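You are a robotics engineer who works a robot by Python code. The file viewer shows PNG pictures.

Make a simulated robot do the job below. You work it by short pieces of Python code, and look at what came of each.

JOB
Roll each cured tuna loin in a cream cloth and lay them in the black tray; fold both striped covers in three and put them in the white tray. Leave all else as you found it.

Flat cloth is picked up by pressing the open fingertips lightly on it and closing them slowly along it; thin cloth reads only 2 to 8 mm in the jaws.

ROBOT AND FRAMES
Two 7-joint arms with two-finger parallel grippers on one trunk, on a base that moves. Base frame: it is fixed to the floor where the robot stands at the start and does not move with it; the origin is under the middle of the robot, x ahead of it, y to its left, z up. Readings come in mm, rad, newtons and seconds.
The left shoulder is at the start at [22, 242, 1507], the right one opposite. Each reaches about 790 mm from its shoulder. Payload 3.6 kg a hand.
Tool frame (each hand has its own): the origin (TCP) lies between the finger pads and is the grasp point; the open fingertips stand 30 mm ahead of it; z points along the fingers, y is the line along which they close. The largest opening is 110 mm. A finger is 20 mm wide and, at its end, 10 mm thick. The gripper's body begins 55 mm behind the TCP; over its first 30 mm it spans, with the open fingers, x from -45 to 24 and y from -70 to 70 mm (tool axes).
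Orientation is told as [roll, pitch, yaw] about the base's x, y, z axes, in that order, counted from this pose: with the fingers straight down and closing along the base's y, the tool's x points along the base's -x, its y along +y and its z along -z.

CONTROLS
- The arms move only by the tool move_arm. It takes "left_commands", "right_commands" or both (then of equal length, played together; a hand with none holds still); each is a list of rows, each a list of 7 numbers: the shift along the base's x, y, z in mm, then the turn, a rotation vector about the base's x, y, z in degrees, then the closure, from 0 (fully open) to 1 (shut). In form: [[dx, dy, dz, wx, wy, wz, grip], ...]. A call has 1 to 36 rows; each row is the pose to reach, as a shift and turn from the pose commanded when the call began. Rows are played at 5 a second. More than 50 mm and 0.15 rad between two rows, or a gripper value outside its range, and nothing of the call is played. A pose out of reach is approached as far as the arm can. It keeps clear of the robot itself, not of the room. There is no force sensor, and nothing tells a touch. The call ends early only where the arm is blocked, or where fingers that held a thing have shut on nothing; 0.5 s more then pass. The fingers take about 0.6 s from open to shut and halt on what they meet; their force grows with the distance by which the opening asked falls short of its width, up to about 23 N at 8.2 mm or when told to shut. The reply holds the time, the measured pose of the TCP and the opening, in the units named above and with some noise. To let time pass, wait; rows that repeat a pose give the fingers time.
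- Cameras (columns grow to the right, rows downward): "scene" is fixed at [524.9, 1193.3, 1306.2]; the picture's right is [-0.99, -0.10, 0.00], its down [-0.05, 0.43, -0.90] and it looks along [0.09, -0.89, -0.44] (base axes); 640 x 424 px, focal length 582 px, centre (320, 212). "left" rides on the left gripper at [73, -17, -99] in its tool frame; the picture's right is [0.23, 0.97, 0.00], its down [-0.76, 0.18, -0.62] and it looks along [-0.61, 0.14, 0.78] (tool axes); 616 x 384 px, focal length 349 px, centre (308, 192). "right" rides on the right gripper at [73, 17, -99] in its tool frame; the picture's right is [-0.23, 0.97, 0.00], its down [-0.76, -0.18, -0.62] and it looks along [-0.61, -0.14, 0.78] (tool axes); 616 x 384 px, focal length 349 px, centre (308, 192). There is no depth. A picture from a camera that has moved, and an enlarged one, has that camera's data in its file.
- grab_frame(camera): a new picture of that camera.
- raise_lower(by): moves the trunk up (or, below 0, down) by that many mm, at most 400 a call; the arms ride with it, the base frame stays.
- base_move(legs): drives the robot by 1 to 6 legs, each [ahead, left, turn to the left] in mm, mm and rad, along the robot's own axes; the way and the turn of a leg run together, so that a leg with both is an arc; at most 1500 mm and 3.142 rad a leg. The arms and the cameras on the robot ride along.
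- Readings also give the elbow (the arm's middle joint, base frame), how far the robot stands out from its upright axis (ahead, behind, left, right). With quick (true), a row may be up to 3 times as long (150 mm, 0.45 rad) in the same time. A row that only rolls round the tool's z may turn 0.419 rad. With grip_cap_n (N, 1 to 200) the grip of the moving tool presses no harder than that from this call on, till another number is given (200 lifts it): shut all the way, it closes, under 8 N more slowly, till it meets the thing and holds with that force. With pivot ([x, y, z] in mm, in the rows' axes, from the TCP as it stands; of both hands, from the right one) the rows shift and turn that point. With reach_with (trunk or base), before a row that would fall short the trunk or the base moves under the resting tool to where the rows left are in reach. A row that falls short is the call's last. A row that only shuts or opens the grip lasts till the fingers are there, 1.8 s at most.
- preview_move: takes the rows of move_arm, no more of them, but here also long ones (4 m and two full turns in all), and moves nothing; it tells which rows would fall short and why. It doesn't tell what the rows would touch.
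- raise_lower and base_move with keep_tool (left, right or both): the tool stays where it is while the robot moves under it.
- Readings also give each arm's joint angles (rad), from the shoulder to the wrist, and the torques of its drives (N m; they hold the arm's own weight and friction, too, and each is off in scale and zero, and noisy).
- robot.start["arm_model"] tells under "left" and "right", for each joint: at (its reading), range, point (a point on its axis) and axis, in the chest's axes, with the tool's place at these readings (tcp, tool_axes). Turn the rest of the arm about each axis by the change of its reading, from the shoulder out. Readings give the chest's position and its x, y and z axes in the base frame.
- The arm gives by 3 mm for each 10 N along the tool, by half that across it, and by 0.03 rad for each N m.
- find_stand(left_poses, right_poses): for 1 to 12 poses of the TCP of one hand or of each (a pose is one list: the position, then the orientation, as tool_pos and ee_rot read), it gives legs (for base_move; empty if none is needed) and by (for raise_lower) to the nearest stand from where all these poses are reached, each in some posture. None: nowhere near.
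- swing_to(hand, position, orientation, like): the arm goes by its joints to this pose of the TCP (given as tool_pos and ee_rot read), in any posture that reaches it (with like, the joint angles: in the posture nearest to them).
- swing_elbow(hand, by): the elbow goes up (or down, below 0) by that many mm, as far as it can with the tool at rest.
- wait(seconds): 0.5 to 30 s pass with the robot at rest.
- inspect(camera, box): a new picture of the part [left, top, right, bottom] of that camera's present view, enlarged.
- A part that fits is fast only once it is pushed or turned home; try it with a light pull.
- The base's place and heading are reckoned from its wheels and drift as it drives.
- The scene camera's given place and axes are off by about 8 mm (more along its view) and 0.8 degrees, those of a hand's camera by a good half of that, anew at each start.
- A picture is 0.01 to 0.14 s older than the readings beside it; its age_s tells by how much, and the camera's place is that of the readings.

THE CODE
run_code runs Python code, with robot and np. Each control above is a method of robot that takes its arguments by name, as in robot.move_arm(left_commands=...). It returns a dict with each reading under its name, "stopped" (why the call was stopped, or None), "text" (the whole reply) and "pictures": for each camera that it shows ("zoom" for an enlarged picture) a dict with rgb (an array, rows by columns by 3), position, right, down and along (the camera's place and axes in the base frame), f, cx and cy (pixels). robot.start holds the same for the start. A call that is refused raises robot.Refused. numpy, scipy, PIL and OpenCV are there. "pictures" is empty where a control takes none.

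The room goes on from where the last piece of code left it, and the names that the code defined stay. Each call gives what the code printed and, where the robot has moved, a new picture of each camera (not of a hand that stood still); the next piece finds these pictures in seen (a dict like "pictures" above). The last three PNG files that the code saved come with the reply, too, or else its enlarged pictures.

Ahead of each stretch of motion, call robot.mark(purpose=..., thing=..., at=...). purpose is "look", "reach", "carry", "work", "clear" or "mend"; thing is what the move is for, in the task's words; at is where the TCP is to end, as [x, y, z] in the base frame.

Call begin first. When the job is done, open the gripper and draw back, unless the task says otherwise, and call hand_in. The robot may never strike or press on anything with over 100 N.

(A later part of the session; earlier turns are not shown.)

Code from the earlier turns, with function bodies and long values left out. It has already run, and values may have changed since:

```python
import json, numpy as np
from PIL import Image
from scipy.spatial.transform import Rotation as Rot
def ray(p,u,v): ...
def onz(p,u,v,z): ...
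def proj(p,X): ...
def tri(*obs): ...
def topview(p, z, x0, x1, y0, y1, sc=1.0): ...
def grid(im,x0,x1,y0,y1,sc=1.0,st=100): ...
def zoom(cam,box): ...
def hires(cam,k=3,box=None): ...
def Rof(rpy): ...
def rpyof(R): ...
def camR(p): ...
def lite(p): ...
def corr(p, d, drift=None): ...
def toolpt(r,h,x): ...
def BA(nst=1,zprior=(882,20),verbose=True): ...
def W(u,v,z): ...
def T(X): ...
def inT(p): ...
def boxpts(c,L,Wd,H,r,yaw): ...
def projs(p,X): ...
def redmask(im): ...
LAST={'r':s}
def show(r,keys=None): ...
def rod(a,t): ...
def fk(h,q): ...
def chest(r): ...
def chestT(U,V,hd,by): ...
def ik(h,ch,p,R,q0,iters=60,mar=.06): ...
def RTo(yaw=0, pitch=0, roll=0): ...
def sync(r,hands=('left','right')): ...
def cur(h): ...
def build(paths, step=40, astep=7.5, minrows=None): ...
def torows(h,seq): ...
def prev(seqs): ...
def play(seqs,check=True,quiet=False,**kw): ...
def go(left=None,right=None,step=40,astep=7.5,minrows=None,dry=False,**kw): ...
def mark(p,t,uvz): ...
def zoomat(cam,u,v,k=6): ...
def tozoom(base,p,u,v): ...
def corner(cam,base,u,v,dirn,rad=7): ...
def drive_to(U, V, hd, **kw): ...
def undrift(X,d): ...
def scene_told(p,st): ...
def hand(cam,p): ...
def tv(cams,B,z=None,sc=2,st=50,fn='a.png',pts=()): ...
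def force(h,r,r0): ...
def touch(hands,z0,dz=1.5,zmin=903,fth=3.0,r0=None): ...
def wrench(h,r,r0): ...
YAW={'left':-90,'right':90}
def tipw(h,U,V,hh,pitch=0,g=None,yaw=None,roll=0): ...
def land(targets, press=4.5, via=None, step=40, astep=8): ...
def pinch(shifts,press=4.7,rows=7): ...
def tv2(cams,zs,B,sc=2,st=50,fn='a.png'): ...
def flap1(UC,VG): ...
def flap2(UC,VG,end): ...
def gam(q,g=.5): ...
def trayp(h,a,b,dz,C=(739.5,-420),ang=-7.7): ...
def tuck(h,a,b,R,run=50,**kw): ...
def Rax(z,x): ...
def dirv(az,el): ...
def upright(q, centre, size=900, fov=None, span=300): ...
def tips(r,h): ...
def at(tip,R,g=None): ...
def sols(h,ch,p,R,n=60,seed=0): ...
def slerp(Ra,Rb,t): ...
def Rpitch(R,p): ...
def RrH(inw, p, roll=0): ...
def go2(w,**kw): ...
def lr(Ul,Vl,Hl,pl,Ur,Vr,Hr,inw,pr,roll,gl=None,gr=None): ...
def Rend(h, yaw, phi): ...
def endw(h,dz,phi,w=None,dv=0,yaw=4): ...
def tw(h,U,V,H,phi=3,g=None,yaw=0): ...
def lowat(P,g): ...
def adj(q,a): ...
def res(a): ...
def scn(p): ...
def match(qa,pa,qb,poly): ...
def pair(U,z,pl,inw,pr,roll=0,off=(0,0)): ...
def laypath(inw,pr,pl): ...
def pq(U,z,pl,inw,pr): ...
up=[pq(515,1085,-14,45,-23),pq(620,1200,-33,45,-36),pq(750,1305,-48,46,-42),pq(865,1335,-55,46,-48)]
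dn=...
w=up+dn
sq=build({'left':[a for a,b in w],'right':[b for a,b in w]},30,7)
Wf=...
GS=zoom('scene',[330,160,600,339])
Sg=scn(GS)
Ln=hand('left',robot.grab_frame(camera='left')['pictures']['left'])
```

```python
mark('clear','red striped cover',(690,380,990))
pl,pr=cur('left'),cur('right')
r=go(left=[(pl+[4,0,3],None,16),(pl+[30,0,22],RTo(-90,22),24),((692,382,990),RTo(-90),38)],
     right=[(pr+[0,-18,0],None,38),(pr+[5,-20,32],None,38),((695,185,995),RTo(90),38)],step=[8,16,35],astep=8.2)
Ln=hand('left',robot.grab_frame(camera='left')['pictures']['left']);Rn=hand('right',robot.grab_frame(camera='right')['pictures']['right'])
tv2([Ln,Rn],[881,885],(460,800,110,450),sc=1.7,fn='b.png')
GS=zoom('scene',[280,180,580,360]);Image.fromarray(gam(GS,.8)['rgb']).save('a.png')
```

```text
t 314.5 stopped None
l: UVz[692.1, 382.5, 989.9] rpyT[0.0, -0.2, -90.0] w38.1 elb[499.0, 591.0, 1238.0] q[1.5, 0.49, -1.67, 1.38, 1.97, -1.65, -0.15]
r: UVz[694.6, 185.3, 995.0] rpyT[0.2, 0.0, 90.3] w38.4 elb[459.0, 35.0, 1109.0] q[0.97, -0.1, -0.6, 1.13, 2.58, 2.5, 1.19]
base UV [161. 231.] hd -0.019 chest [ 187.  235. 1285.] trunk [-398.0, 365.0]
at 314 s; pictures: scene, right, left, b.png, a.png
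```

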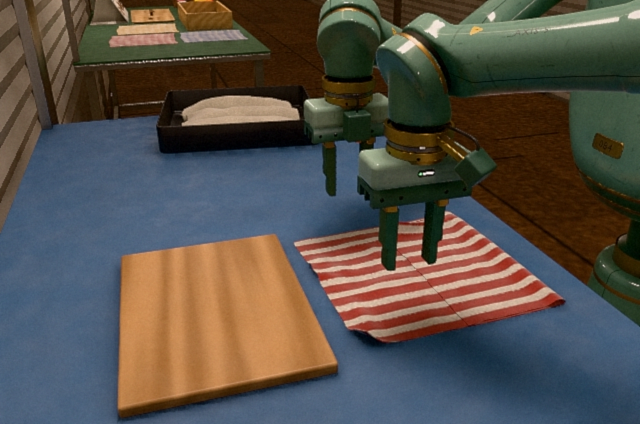

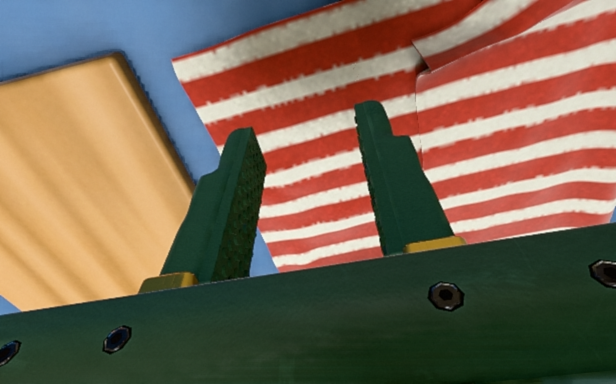

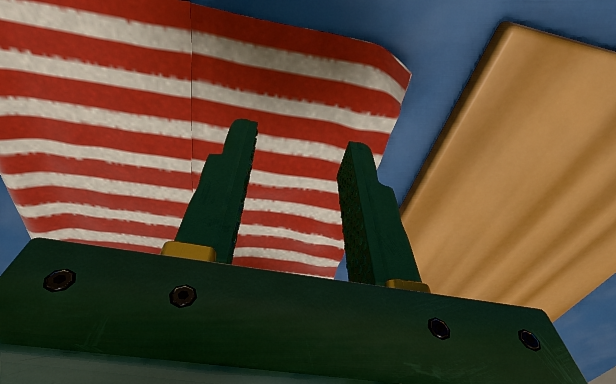

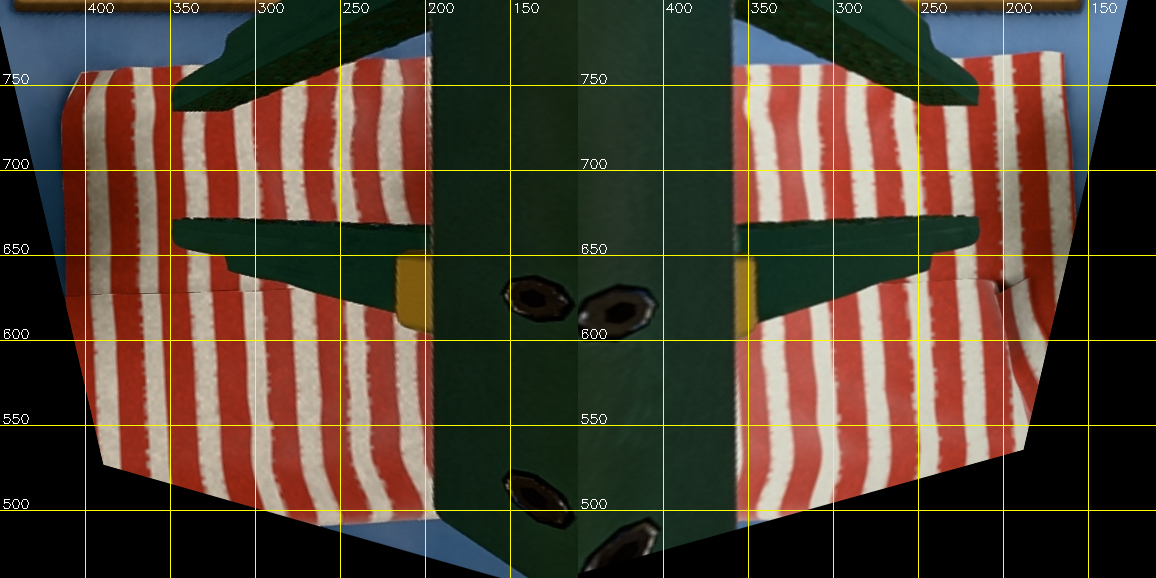

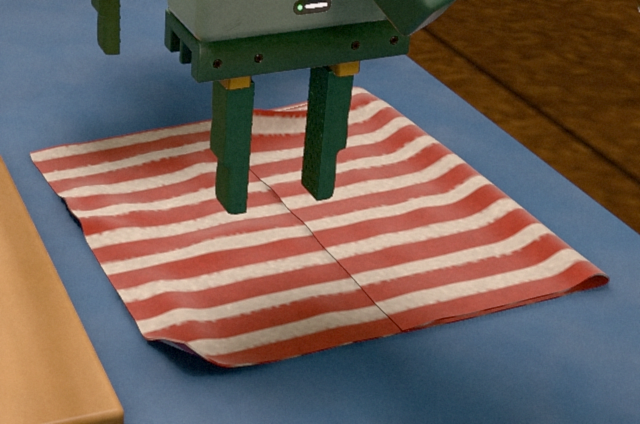

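```python
Rz=zoom('right',[380,0,560,112]);Image.fromarray(gam(Rz,.8)['rgb']).save('a.png')
GS=zoom('scene',[370,195,477,266]);Image.fromarray(gam(GS,.8)['rgb']).save('b.png')
```

```text
at 314 s; pictures: a.png, b.png
```

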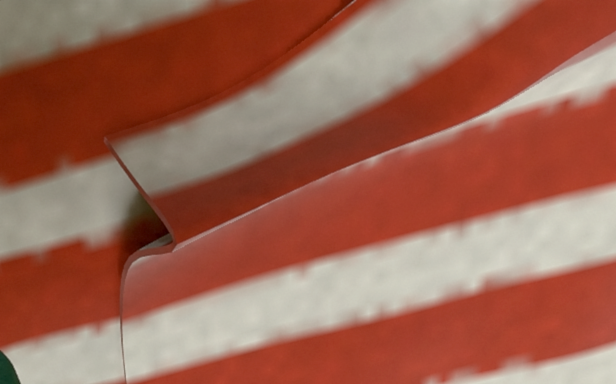

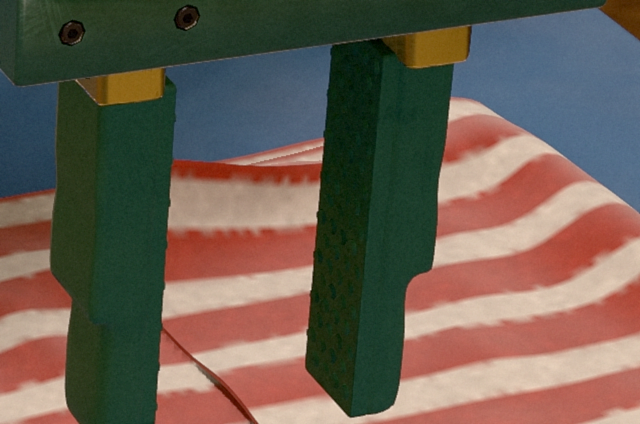

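```python
sync(LAST['r'])
ZC={'left':909.3,'right':913.9}
mark('reach','red striped cover',(736,370,909))
r=land({'left':(736,370,RTo(-88,-.2),38),'right':(744,204,RTo(92,-.2),38)})
mark('work','red striped cover',(719,370,909))
r=pinch({'left':(-17,0),'right':(-17,0)})
Ln=hand('left',robot.grab_frame(camera='left')['pictures']['left']);Rn=hand('right',robot.grab_frame(camera='right')['pictures']['right'])
GS=zoom('scene',[280,180,580,360]);Sg=scn(GS)
tv2([Ln,Rn,Sg],[882,887,885],(460,800,110,450),sc=1.4,fn='b.png')
```

```text
NOT PLAYED: right hand would fall short: row 4, 5, 6 (row 4: the arm is stretched; short by 5.0 mm and 0.0 rad; the last pose is in reach with the trunk moved by -150.0 mm; with reach_with the robot looks for a place from which the rows are in reach)
Traceback (most recent call last):
  File "code124", line 5, in <module>
    r=land({'left':(736,370,RTo(-88,-.2),38),'right':(744,204,RTo(92,-.2),38)})
  File "code35", line 8, in land
    r=go(**paths,step=[step]*(n-1)+[7],astep=astep)
  File "code13", line 58, in go
    return play(seqs,**kw)
  File "code13", line 45, in play
    if 'every row is in reach' not in t: print('NOT PLAYED:',t);raise Exception('out of reach')
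                                                                ^^^^^^^^^^^^^^^^^^^^^^^^^^^^^^^
Exception: out of reach
at 314 s; pictures: scene
```

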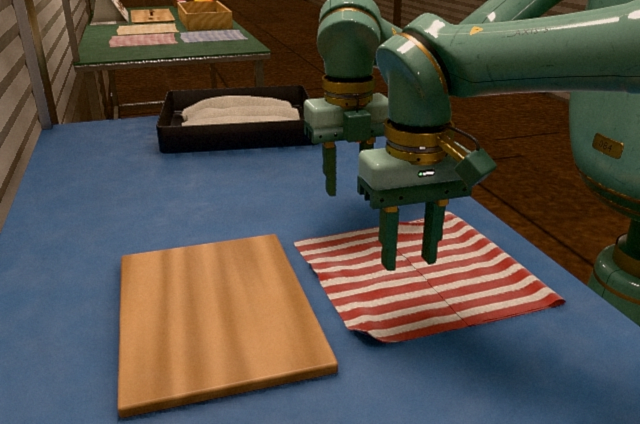

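```python
LEAN={'left':0,'right':12};YW={'left':-88,'right':92}
def tipl(h,U,V,H,pitch=0,g=None):
    R=Rot.from_euler('z',2,degrees=True).as_matrix()@Rpitch(RTo(YAW[h],0,LEAN[h]),pitch)
    low=np.array([10 if LEAN[h] else 0,0,30.])
    return (np.array([U,V,ZC[h]-30+H])-R@low,R,g)
print(tipl('right',744,200,0)[1].round(2))
PP={'left':(736,370),'right':(744,197)}
r=go(**{h:[tipl(h,*PP[h],14,-.2,38),tipl(h,*PP[h],-4.5,-.2,38)] for h in PP},step=[40,7],astep=8)
print({h:(r[h+'_tool_pos'][2]-cur(h)[2]).round(1) for h in PP})
mark('work','red striped cover',(719,370,909))
r=pinch({'left':(-17,0),'right':(-17,0)})
Ln=hand('left',robot.grab_frame(camera='left')['pictures']['left']);Rn=hand('right',robot.grab_frame(camera='right')['pictures']['right'])
GS=zoom('scene',[280,180,580,360]);Sg=scn(GS)
tv2([Ln,Rn,Sg],[882,887,885],(460,800,110,450),sc=1.4,fn='b.png')
```

```text
[[ 0.03 -1.   -0.01]
 [-0.98 -0.03  0.21]
 [-0.21  0.   -0.98]]
t 316.0 stopped None
l: UVz[735.3, 369.9, 909.4] rpyT[0.2, 0.1, -88.2] w37.8 elb[506.0, 522.0, 1187.0] q[1.33, 0.26, -1.63, 0.9, 1.85, -1.52, -0.41]
r: UVz[743.6, 201.1, 915.2] rpyT[-0.4, -12.2, 91.8] w38.4 elb[471.0, 80.0, 1147.0] q[1.07, -0.3, -0.08, 0.48, 2.72, 1.75, 1.26]
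base UV [161. 231.] hd -0.019 chest [ 186.  234. 1285.] trunk [-398.0, 365.0]
{'left': np.float64(4.6), 'right': np.float64(4.4)}
t 318.3 stopped None
l: UVz[719.7, 369.3, 909.4] rpyT[0.4, -0.1, -88.0] w6.1 elb[503.0, 540.0, 1192.0] q[1.35, 0.32, -1.68, 1.03, 1.85, -1.49, -0.33]
r: UVz[727.4, 201.3, 915.4] rpyT[-1.0, -12.1, 91.9] w4.8 elb[447.0, 85.0, 1112.0] q[0.93, -0.31, -0.07, 0.74, 2.58, 1.91, 1.18]
base UV [161. 231.] hd -0.019 chest [ 187.  234. 1285.] trunk [-398.0, 365.0]
at 319 s; pictures: scene, right, left, b.png
```

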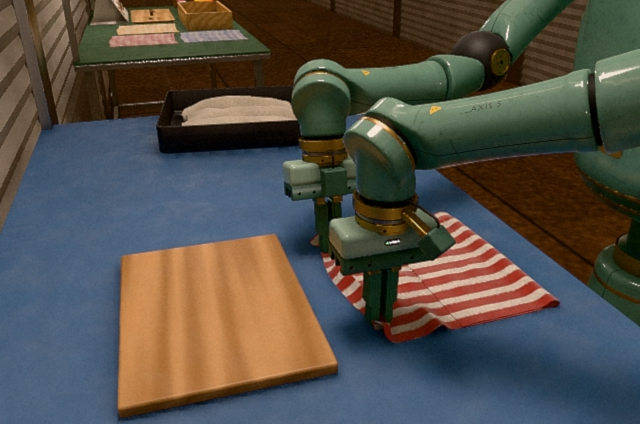

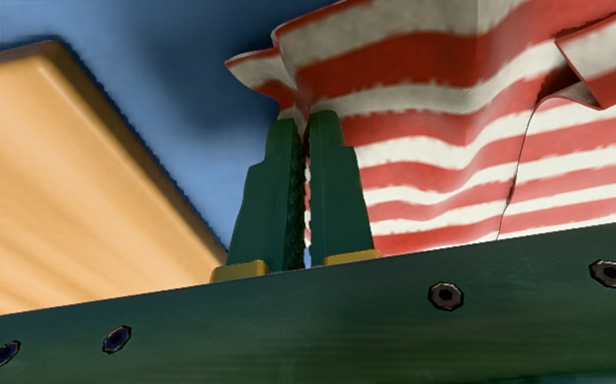

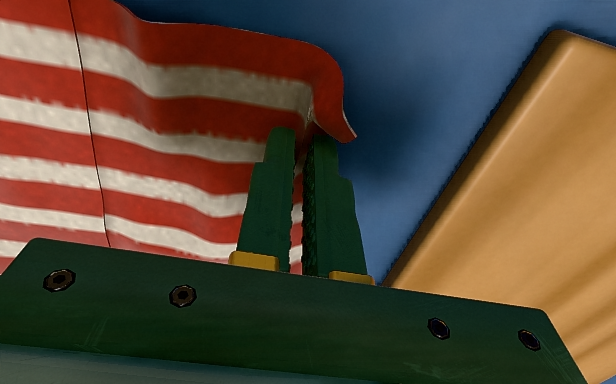

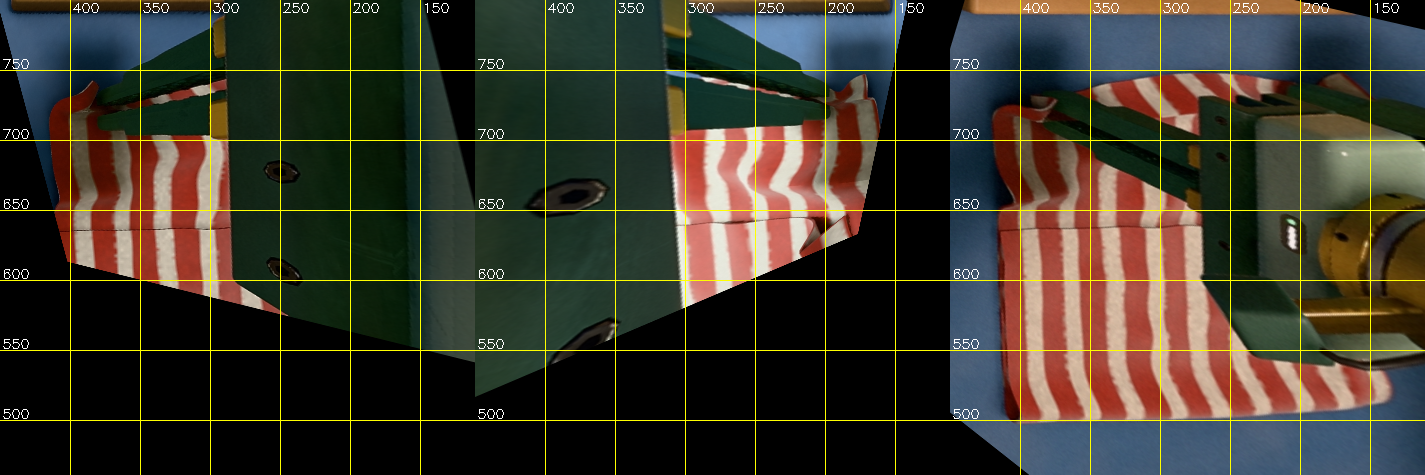

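```python
UF={'left':638,'right':646};VG={'left':369,'right':197};FL={'left':86,'right':85}
paths={}
for h in UF:
    f=FL[h];paths[h]=[tipl(h,UF[h]+f*np.cos(np.radians(a))*k,VG[h]-dv,max(10,f*k*np.sin(np.radians(a))),p) for a,k,p,dv in[(25,.96,-3,0),(55,.95,-8,1),(90,.94,-14,2),(125,.93,-18,3),(155,.94,-18,4),(172,.95,-14,5)]]
mark('work','red striped cover',paths['left'][-1][0])
r=go(**paths,step=22,astep=6.5)
GS=zoom('scene',[390,190,590,322]);Image.fromarray(gam(GS,.8)['rgb']).resize((1280,848),Image.LANCZOS).save('a.png')
```

```text
t 322.4 stopped None
l: UVz[549.2, 363.7, 920.1] rpyT[14.0, 0.0, -87.9] w1.9 elb[470.0, 633.0, 1202.0] q[1.37, 0.63, -1.89, 2.06, 1.32, -1.52, 0.53]
r: UVz[558.0, 195.4, 926.2] rpyT[-14.7, -11.8, 94.7] w2.2 elb[277.0, 39.0, 983.0] q[0.23, -0.11, -0.48, 1.92, 2.4, 2.26, 1.2]
base UV [161. 231.] hd -0.019 chest [ 187.  234. 1285.] trunk [-398.0, 365.0]
at 322 s; pictures: scene, right, left, a.png
```

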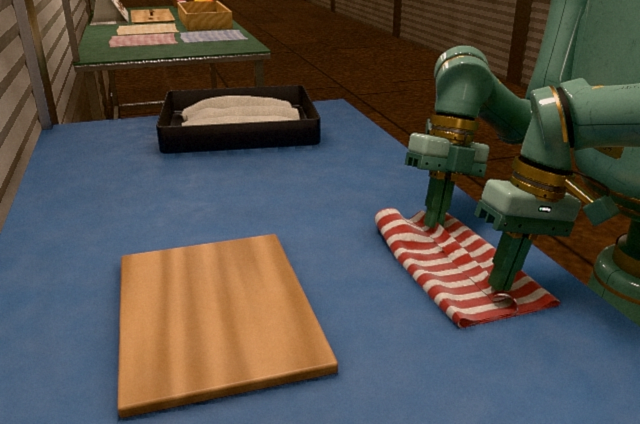

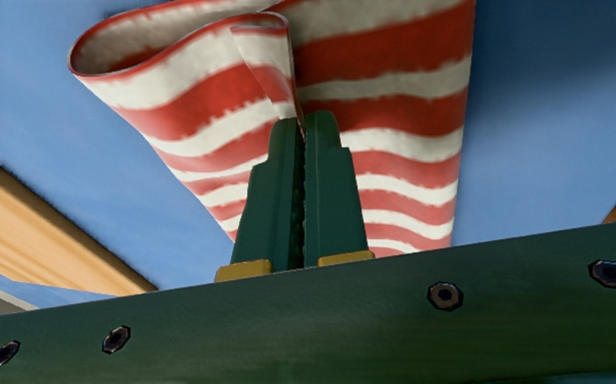

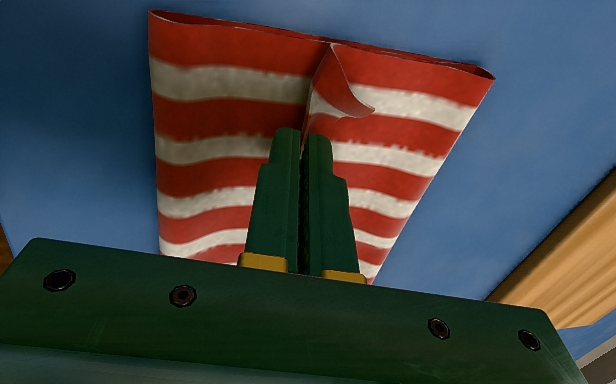

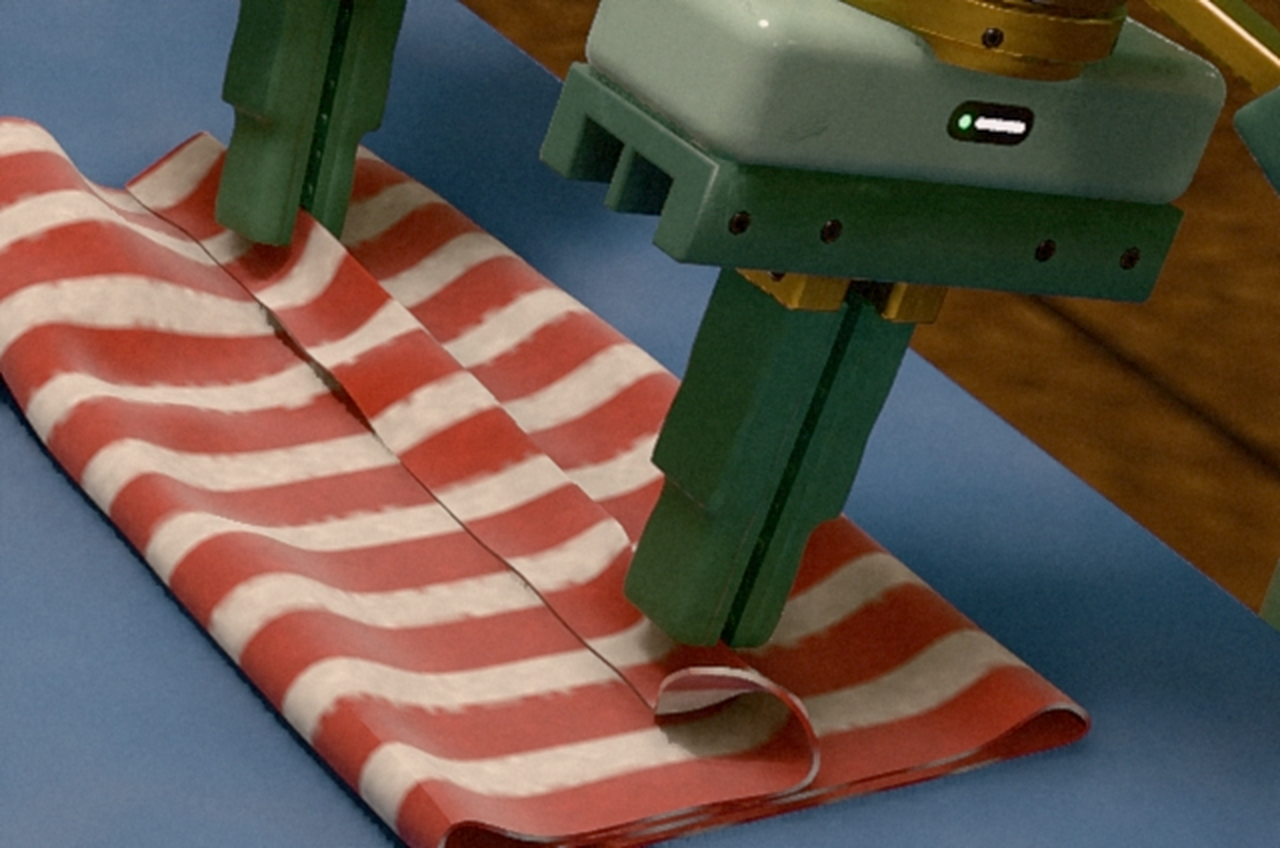

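```python
UT={h:T(toolpt(r,h,(0,0,30)))[0] for h in UF};print(UT)
LEAN={'left':0,'right':0};VS={'left':364,'right':203}
mark('work','red striped cover',(500,364,924))
paths={h:[tipl(h,UT[h]-15,VS[h],9,0,32),tipl(h,UT[h]-36,VS[h],8,2,None),tipl(h,UT[h]-50,VS[h],12,2,None)] for h in UF}
r=go(**paths,step=[6,7,6],astep=6)
GS=zoom('scene',[380,190,590,329]);Image.fromarray(gam(GS,.8)['rgb']).resize((1280,848),Image.LANCZOS).save('a.png')
```

```text
{'left': np.float64(556.4843239525283), 'right': np.float64(565.1595701185198)}
t 324.8 stopped None
l: UVz[507.0, 363.9, 921.3] rpyT[-2.0, 0.2, -88.0] w31.7 elb[472.0, 632.0, 1209.0] q[1.4, 0.63, -1.88, 2.04, 1.64, -1.51, 0.41]
r: UVz[516.0, 202.8, 926.2] rpyT[1.4, -0.1, 91.5] w31.7 elb[353.0, -7.0, 1009.0] q[0.51, 0.06, -0.83, 1.81, 2.28, 2.85, 1.2]
base UV [161. 231.] hd -0.019 chest [ 187.  235. 1285.] trunk [-398.0, 365.0]
at 325 s; pictures: scene, right, left, a.png
```

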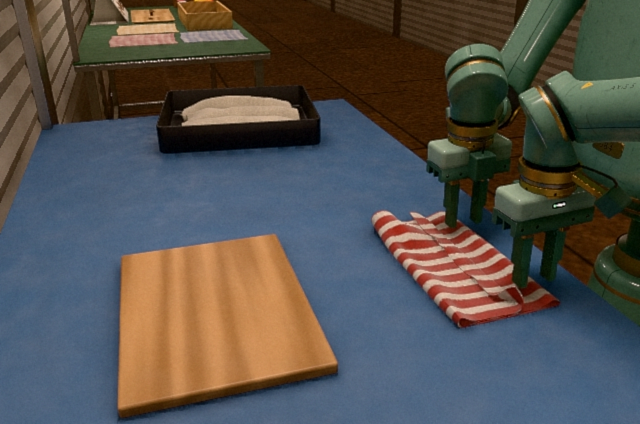

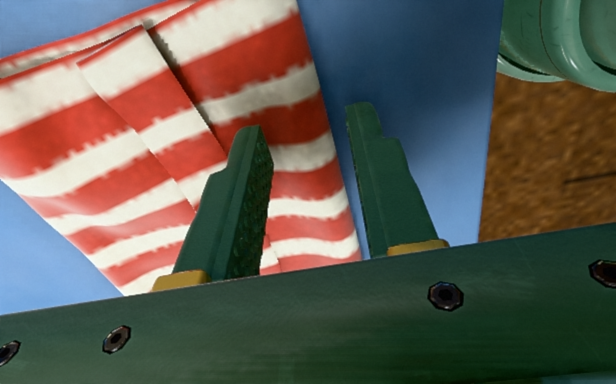

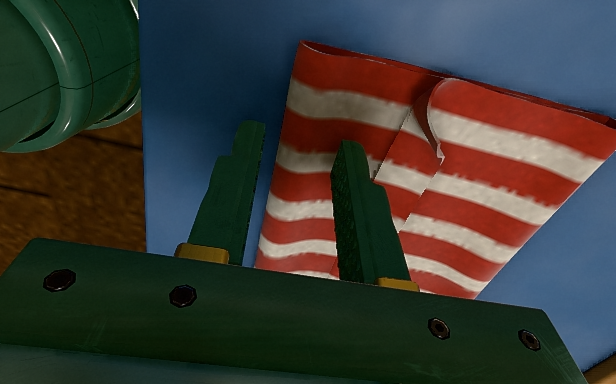

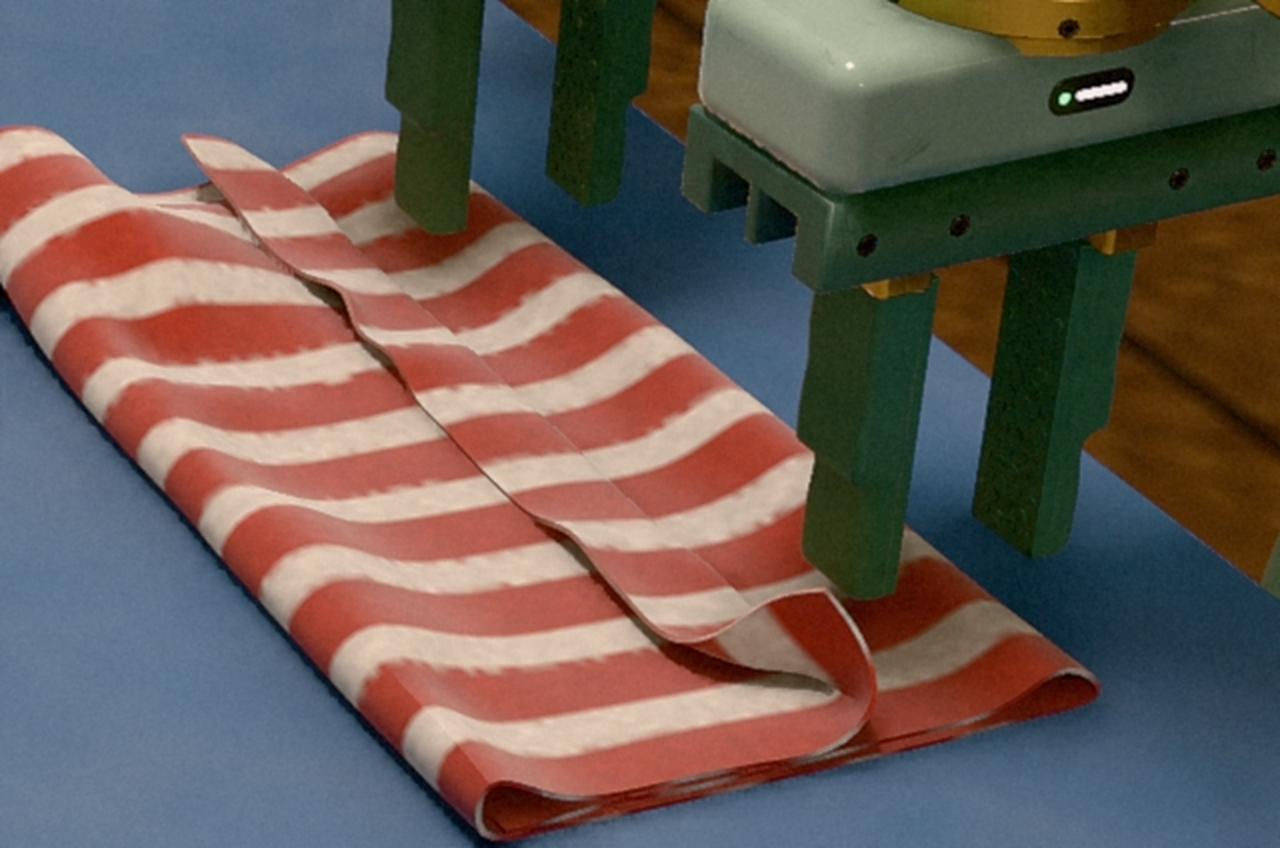

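```python
Sg=scn(GS);Lz=zoom('left',[340,50,520,240]);Lq=hand('left',Lz);Image.fromarray(gam(Lz,.7)['rgb']).resize((1232,768),Image.LANCZOS).save('a.png')
Rn=hand('right',seen['right']);Ln=hand('left',seen['left'])
tv2([Ln,Rn,Sg],[885,889,888],(480,680,130,440),sc=1.6,fn='b.png')
```

```text
at 325 s; pictures: a.png, b.png
```

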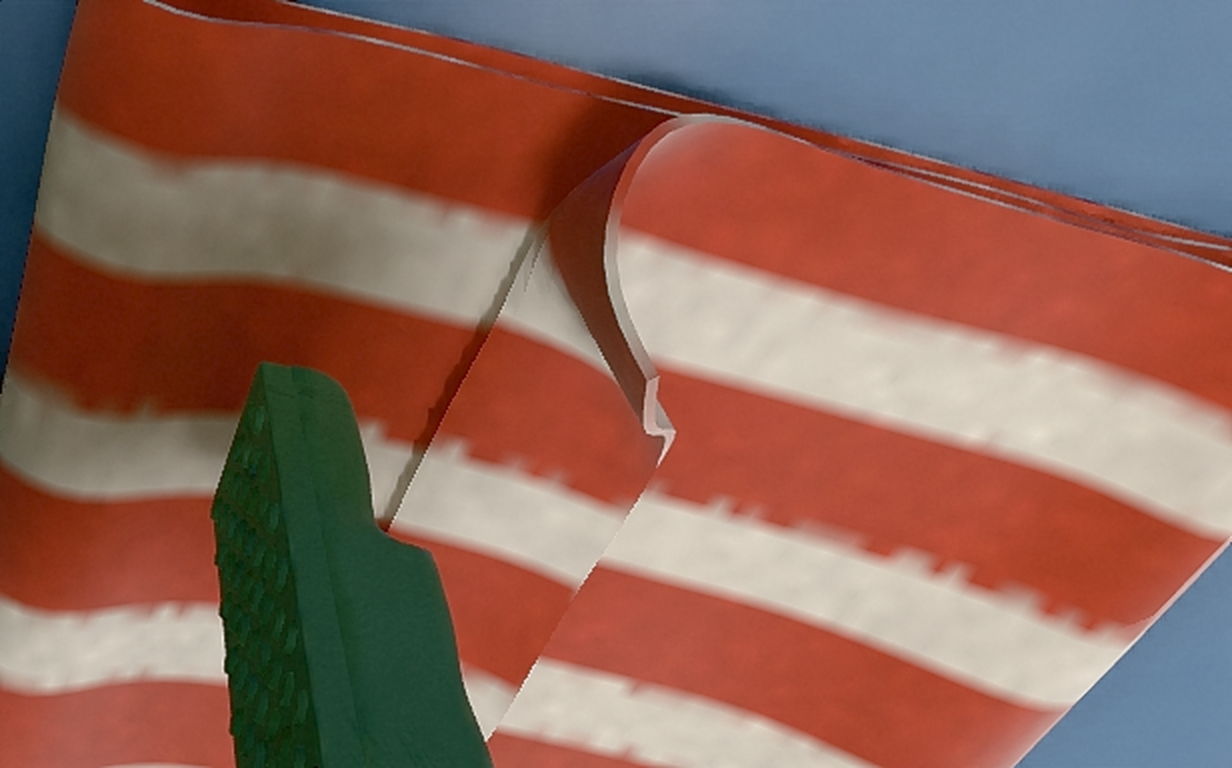

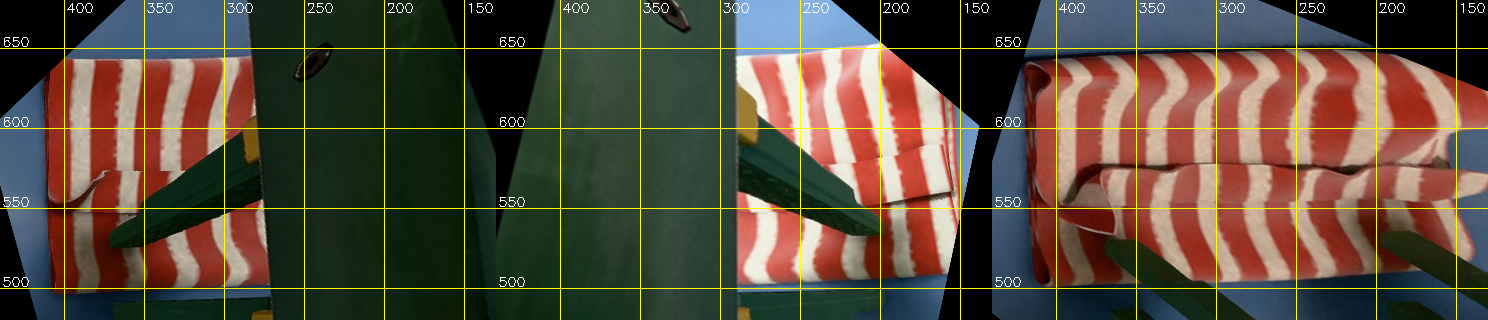

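```python
def fpt(h,U,V,H,pitch=10,g=None,w=32):
    R=RTo(YW[h],pitch);sg=1 if h=='left' else -1
    return (np.array([U,V,ZC[h]-30+H])-R@[0,sg*w/2,30],R,g)
mark('mend','red striped cover',(525,350,920))
r=go(left=[fpt('left',530,385,42,4),fpt('left',568,401,42,10),fpt('left',568,401,8.5),fpt('left',542,399,10),fpt('left',540,345,10)],step=[25,22,14,8,12],astep=6)
GS=zoom('scene',[380,190,590,329]);Image.fromarray(gam(GS,.8)['rgb']).resize((1280,848),Image.LANCZOS).save('a.png')
```

```text
t 328.8 stopped None
l: UVz[528.4, 343.7, 921.8] rpyT[-9.9, 0.5, -88.1] w31.7 elb[487.0, 605.0, 1209.0] q[1.4, 0.53, -1.85, 1.83, 1.88, -1.53, 0.26]
r: UVz[516.1, 203.0, 926.1] rpyT[1.5, -0.1, 91.5] w31.7 elb[353.0, -7.0, 1009.0] q[0.51, 0.06, -0.83, 1.81, 2.28, 2.85, 1.2]
base UV [161. 231.] hd -0.019 chest [ 187.  235. 1285.] trunk [-398.0, 365.0]
at 329 s; pictures: scene, left, a.png
```

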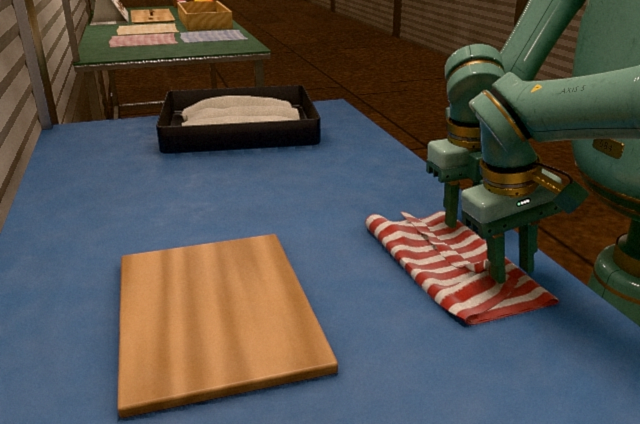

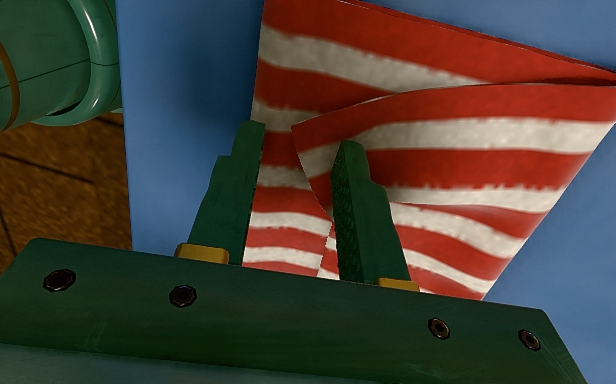

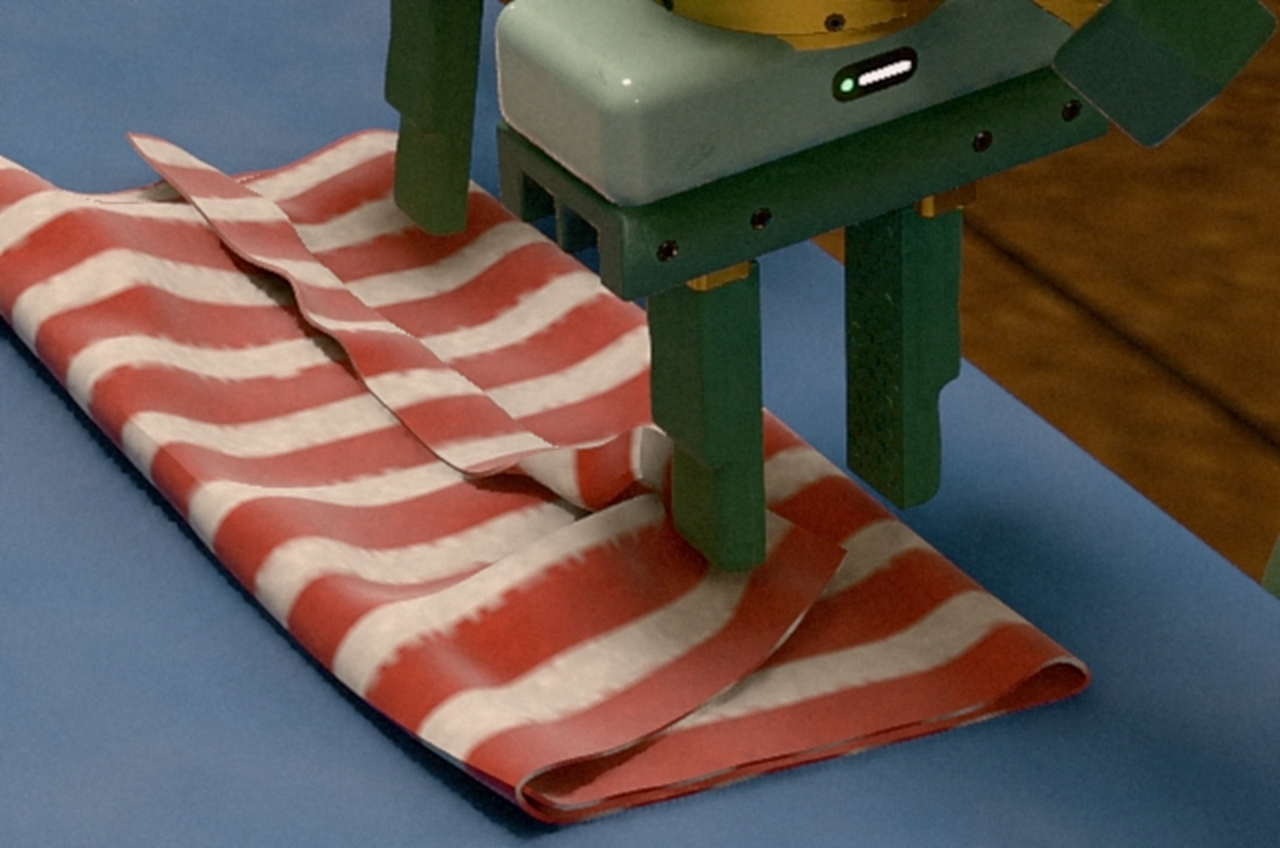

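```python
print(cur('left'),cur('right'))
```

```text
[529.462 344.442 921.621] [516.206 203.037 925.882]
at 329 s; pictures: none, as the robot has not moved
```

```python
pl=robot.grab_frame(camera='left')['pictures']['left'];pr=robot.grab_frame(camera='right')['pictures']['right']
Image.fromarray(np.vstack([pl['rgb'],pr['rgb']])).resize((924,1152),Image.LANCZOS).save('a.png')
ps=robot.grab_frame(camera='scene')['pictures']['scene']
cs=scn(ps)
pts=[proj(cs,np.array(p,float)) for p in [(470,430,880),(680,430,880),(470,120,880),(680,120,880)]]
print(pts)
Image.fromarray(ps['rgb']).resize((1280,848),Image.LANCZOS).save('b.png')
```

```text
[array([593.241, 313.316]), array([432.535, 346.032]), array([464.01 , 207.212]), array([343.226, 224.094])]
at 329 s; pictures: a.png, b.png
```

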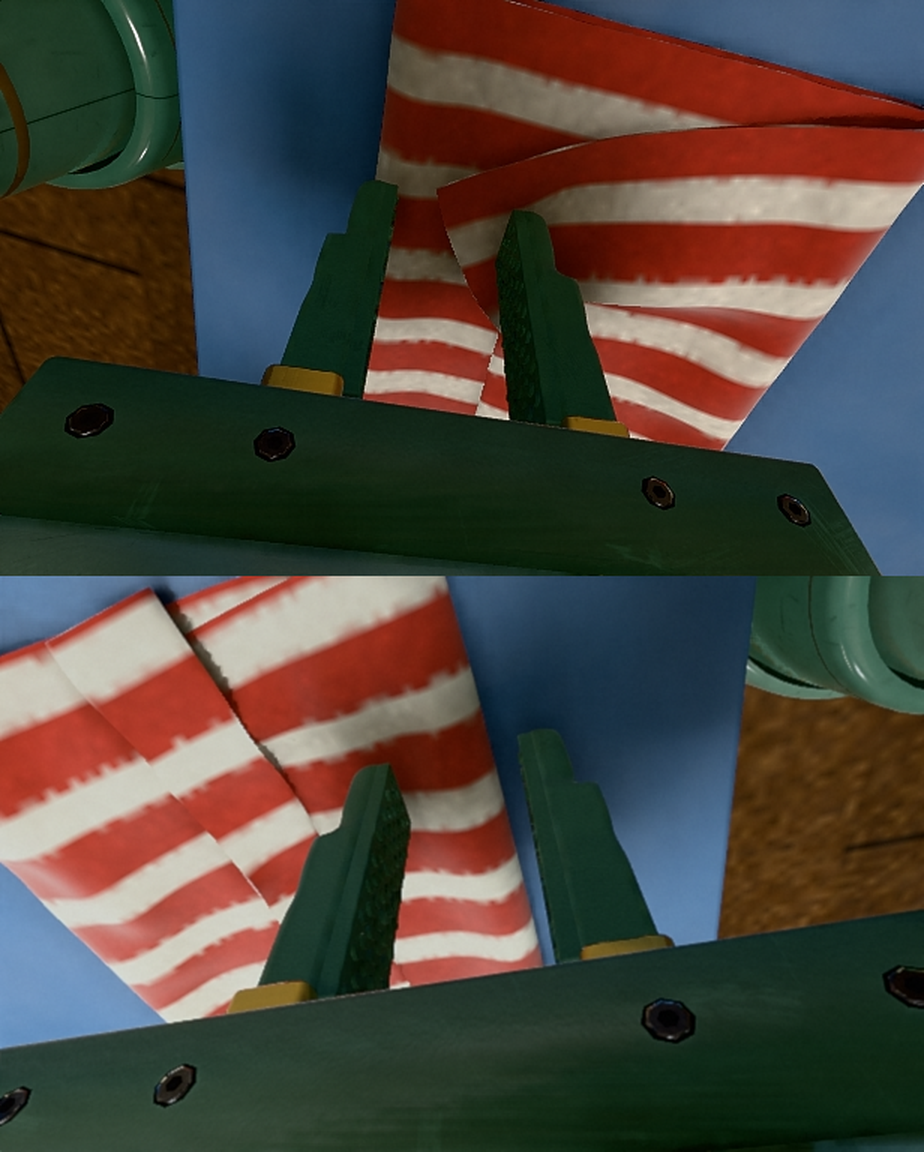

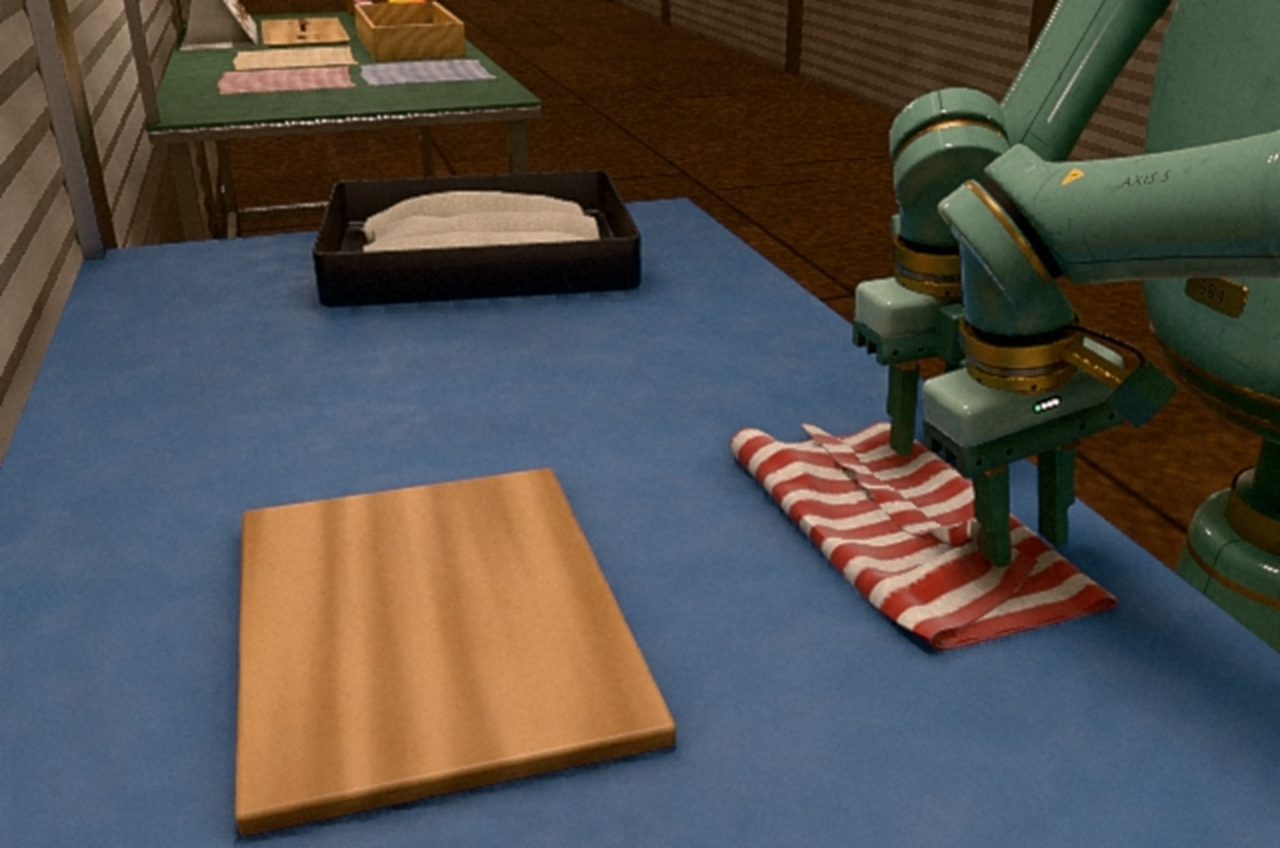

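```python
z=zoom('scene',[440,230,570,330]);Image.fromarray(gam(z,0.8) if False else z['rgb']).resize((1300,1000),Image.LANCZOS).save('a.png')
z2=zoom('scene',[350,190,480,290]);Image.fromarray(z2['rgb']).resize((1300,1000),Image.LANCZOS).save('b.png')
cl=hand('left',pl);cr=hand('right',pr)
tv2([cl,cr,cs],[886,886,886],(470,690,120,440),sc=2,fn='c.png')
```

```text
at 329 s; pictures: a.png, b.png, c.png
```

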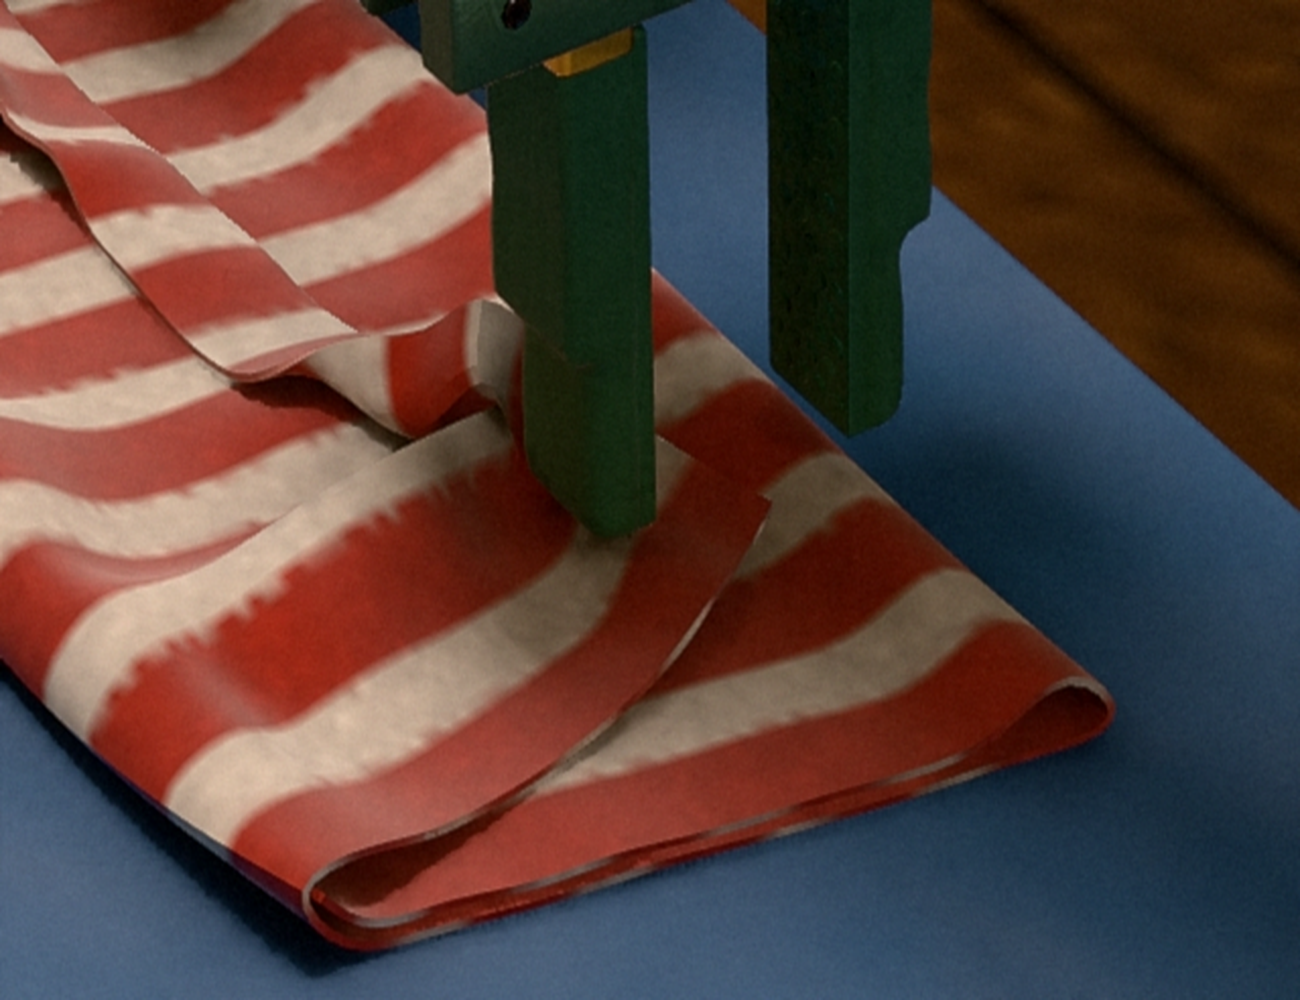

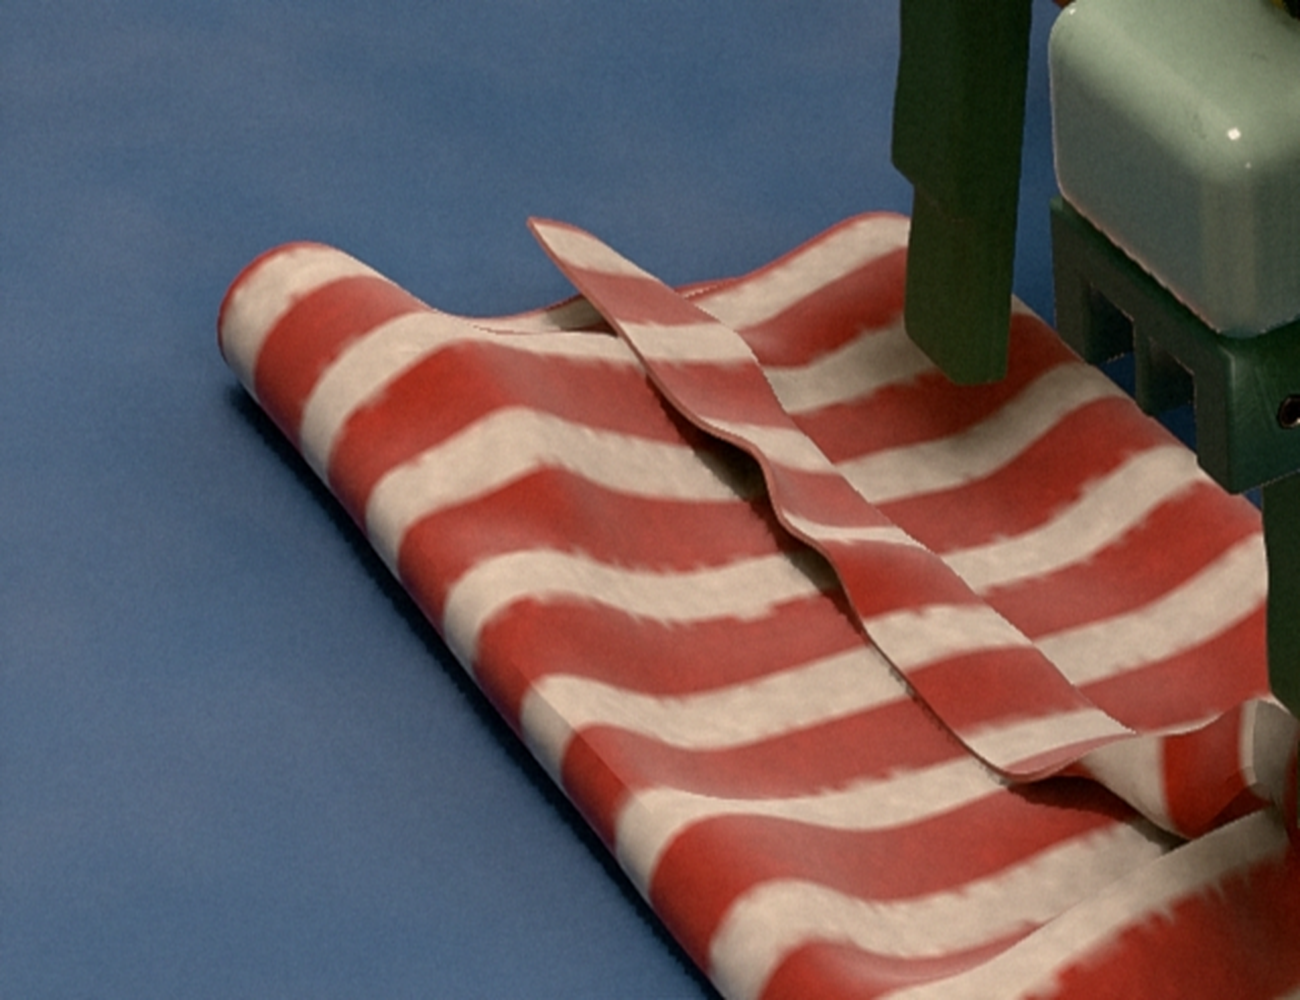

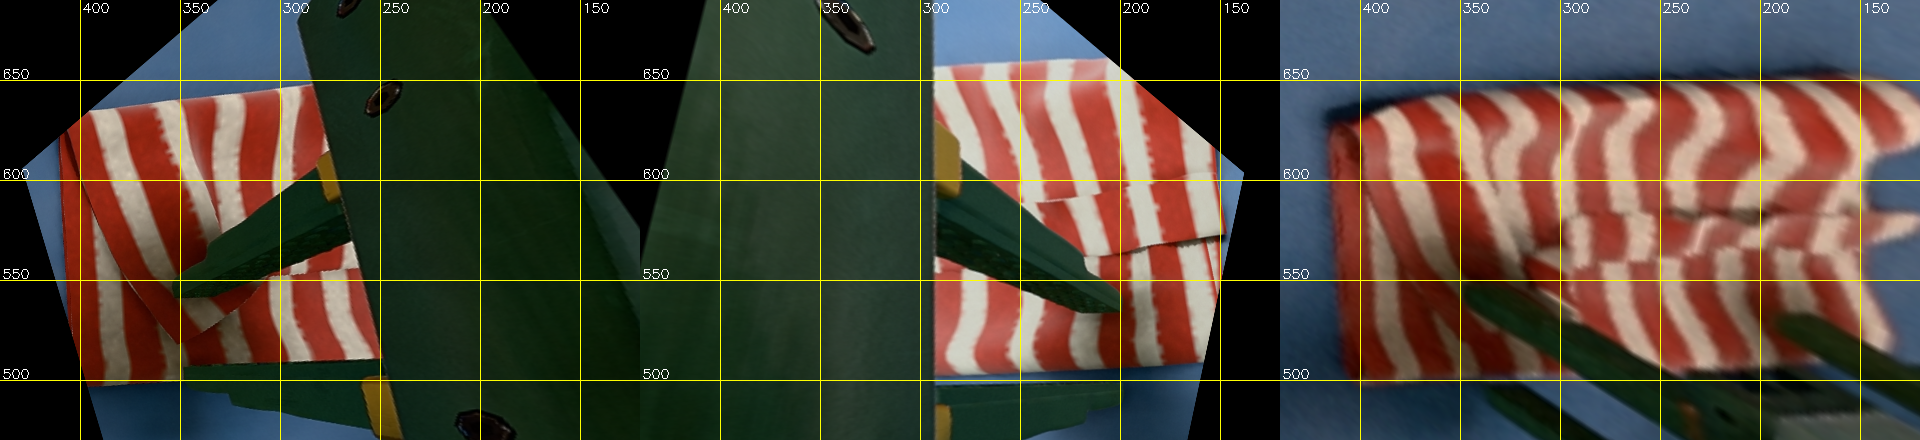

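```python
e=fpt('left',526,388,5)
mark('mend','red striped cover: slide the flap corner back',e[0])
r=go(left=[fpt('left',543,345,5),fpt('left',533,366,5)],step=[6,8])
print(r['left_tool_pos'][2],cur('left')[2])
z=zoom('scene',[440,230,570,330]);Image.fromarray(z['rgb']).resize((1040,800),Image.LANCZOS).save('a.png')
```

```text
t 330.0 stopped None
l: UVz[521.9, 365.4, 916.2] rpyT[-9.8, 0.4, -88.1] w31.7 elb[476.0, 624.0, 1207.0] q[1.39, 0.6, -1.85, 1.87, 1.84, -1.52, 0.23]
r: UVz[516.0, 202.9, 926.1] rpyT[1.5, -0.1, 91.5] w31.7 elb[353.0, -7.0, 1009.0] q[0.51, 0.06, -0.83, 1.81, 2.28, 2.85, 1.2]
base UV [161. 231.] hd -0.019 chest [ 187.  235. 1285.] trunk [-398.0, 365.0]
916.2 916.6209109245888
at 330 s; pictures: scene, left, a.png
```

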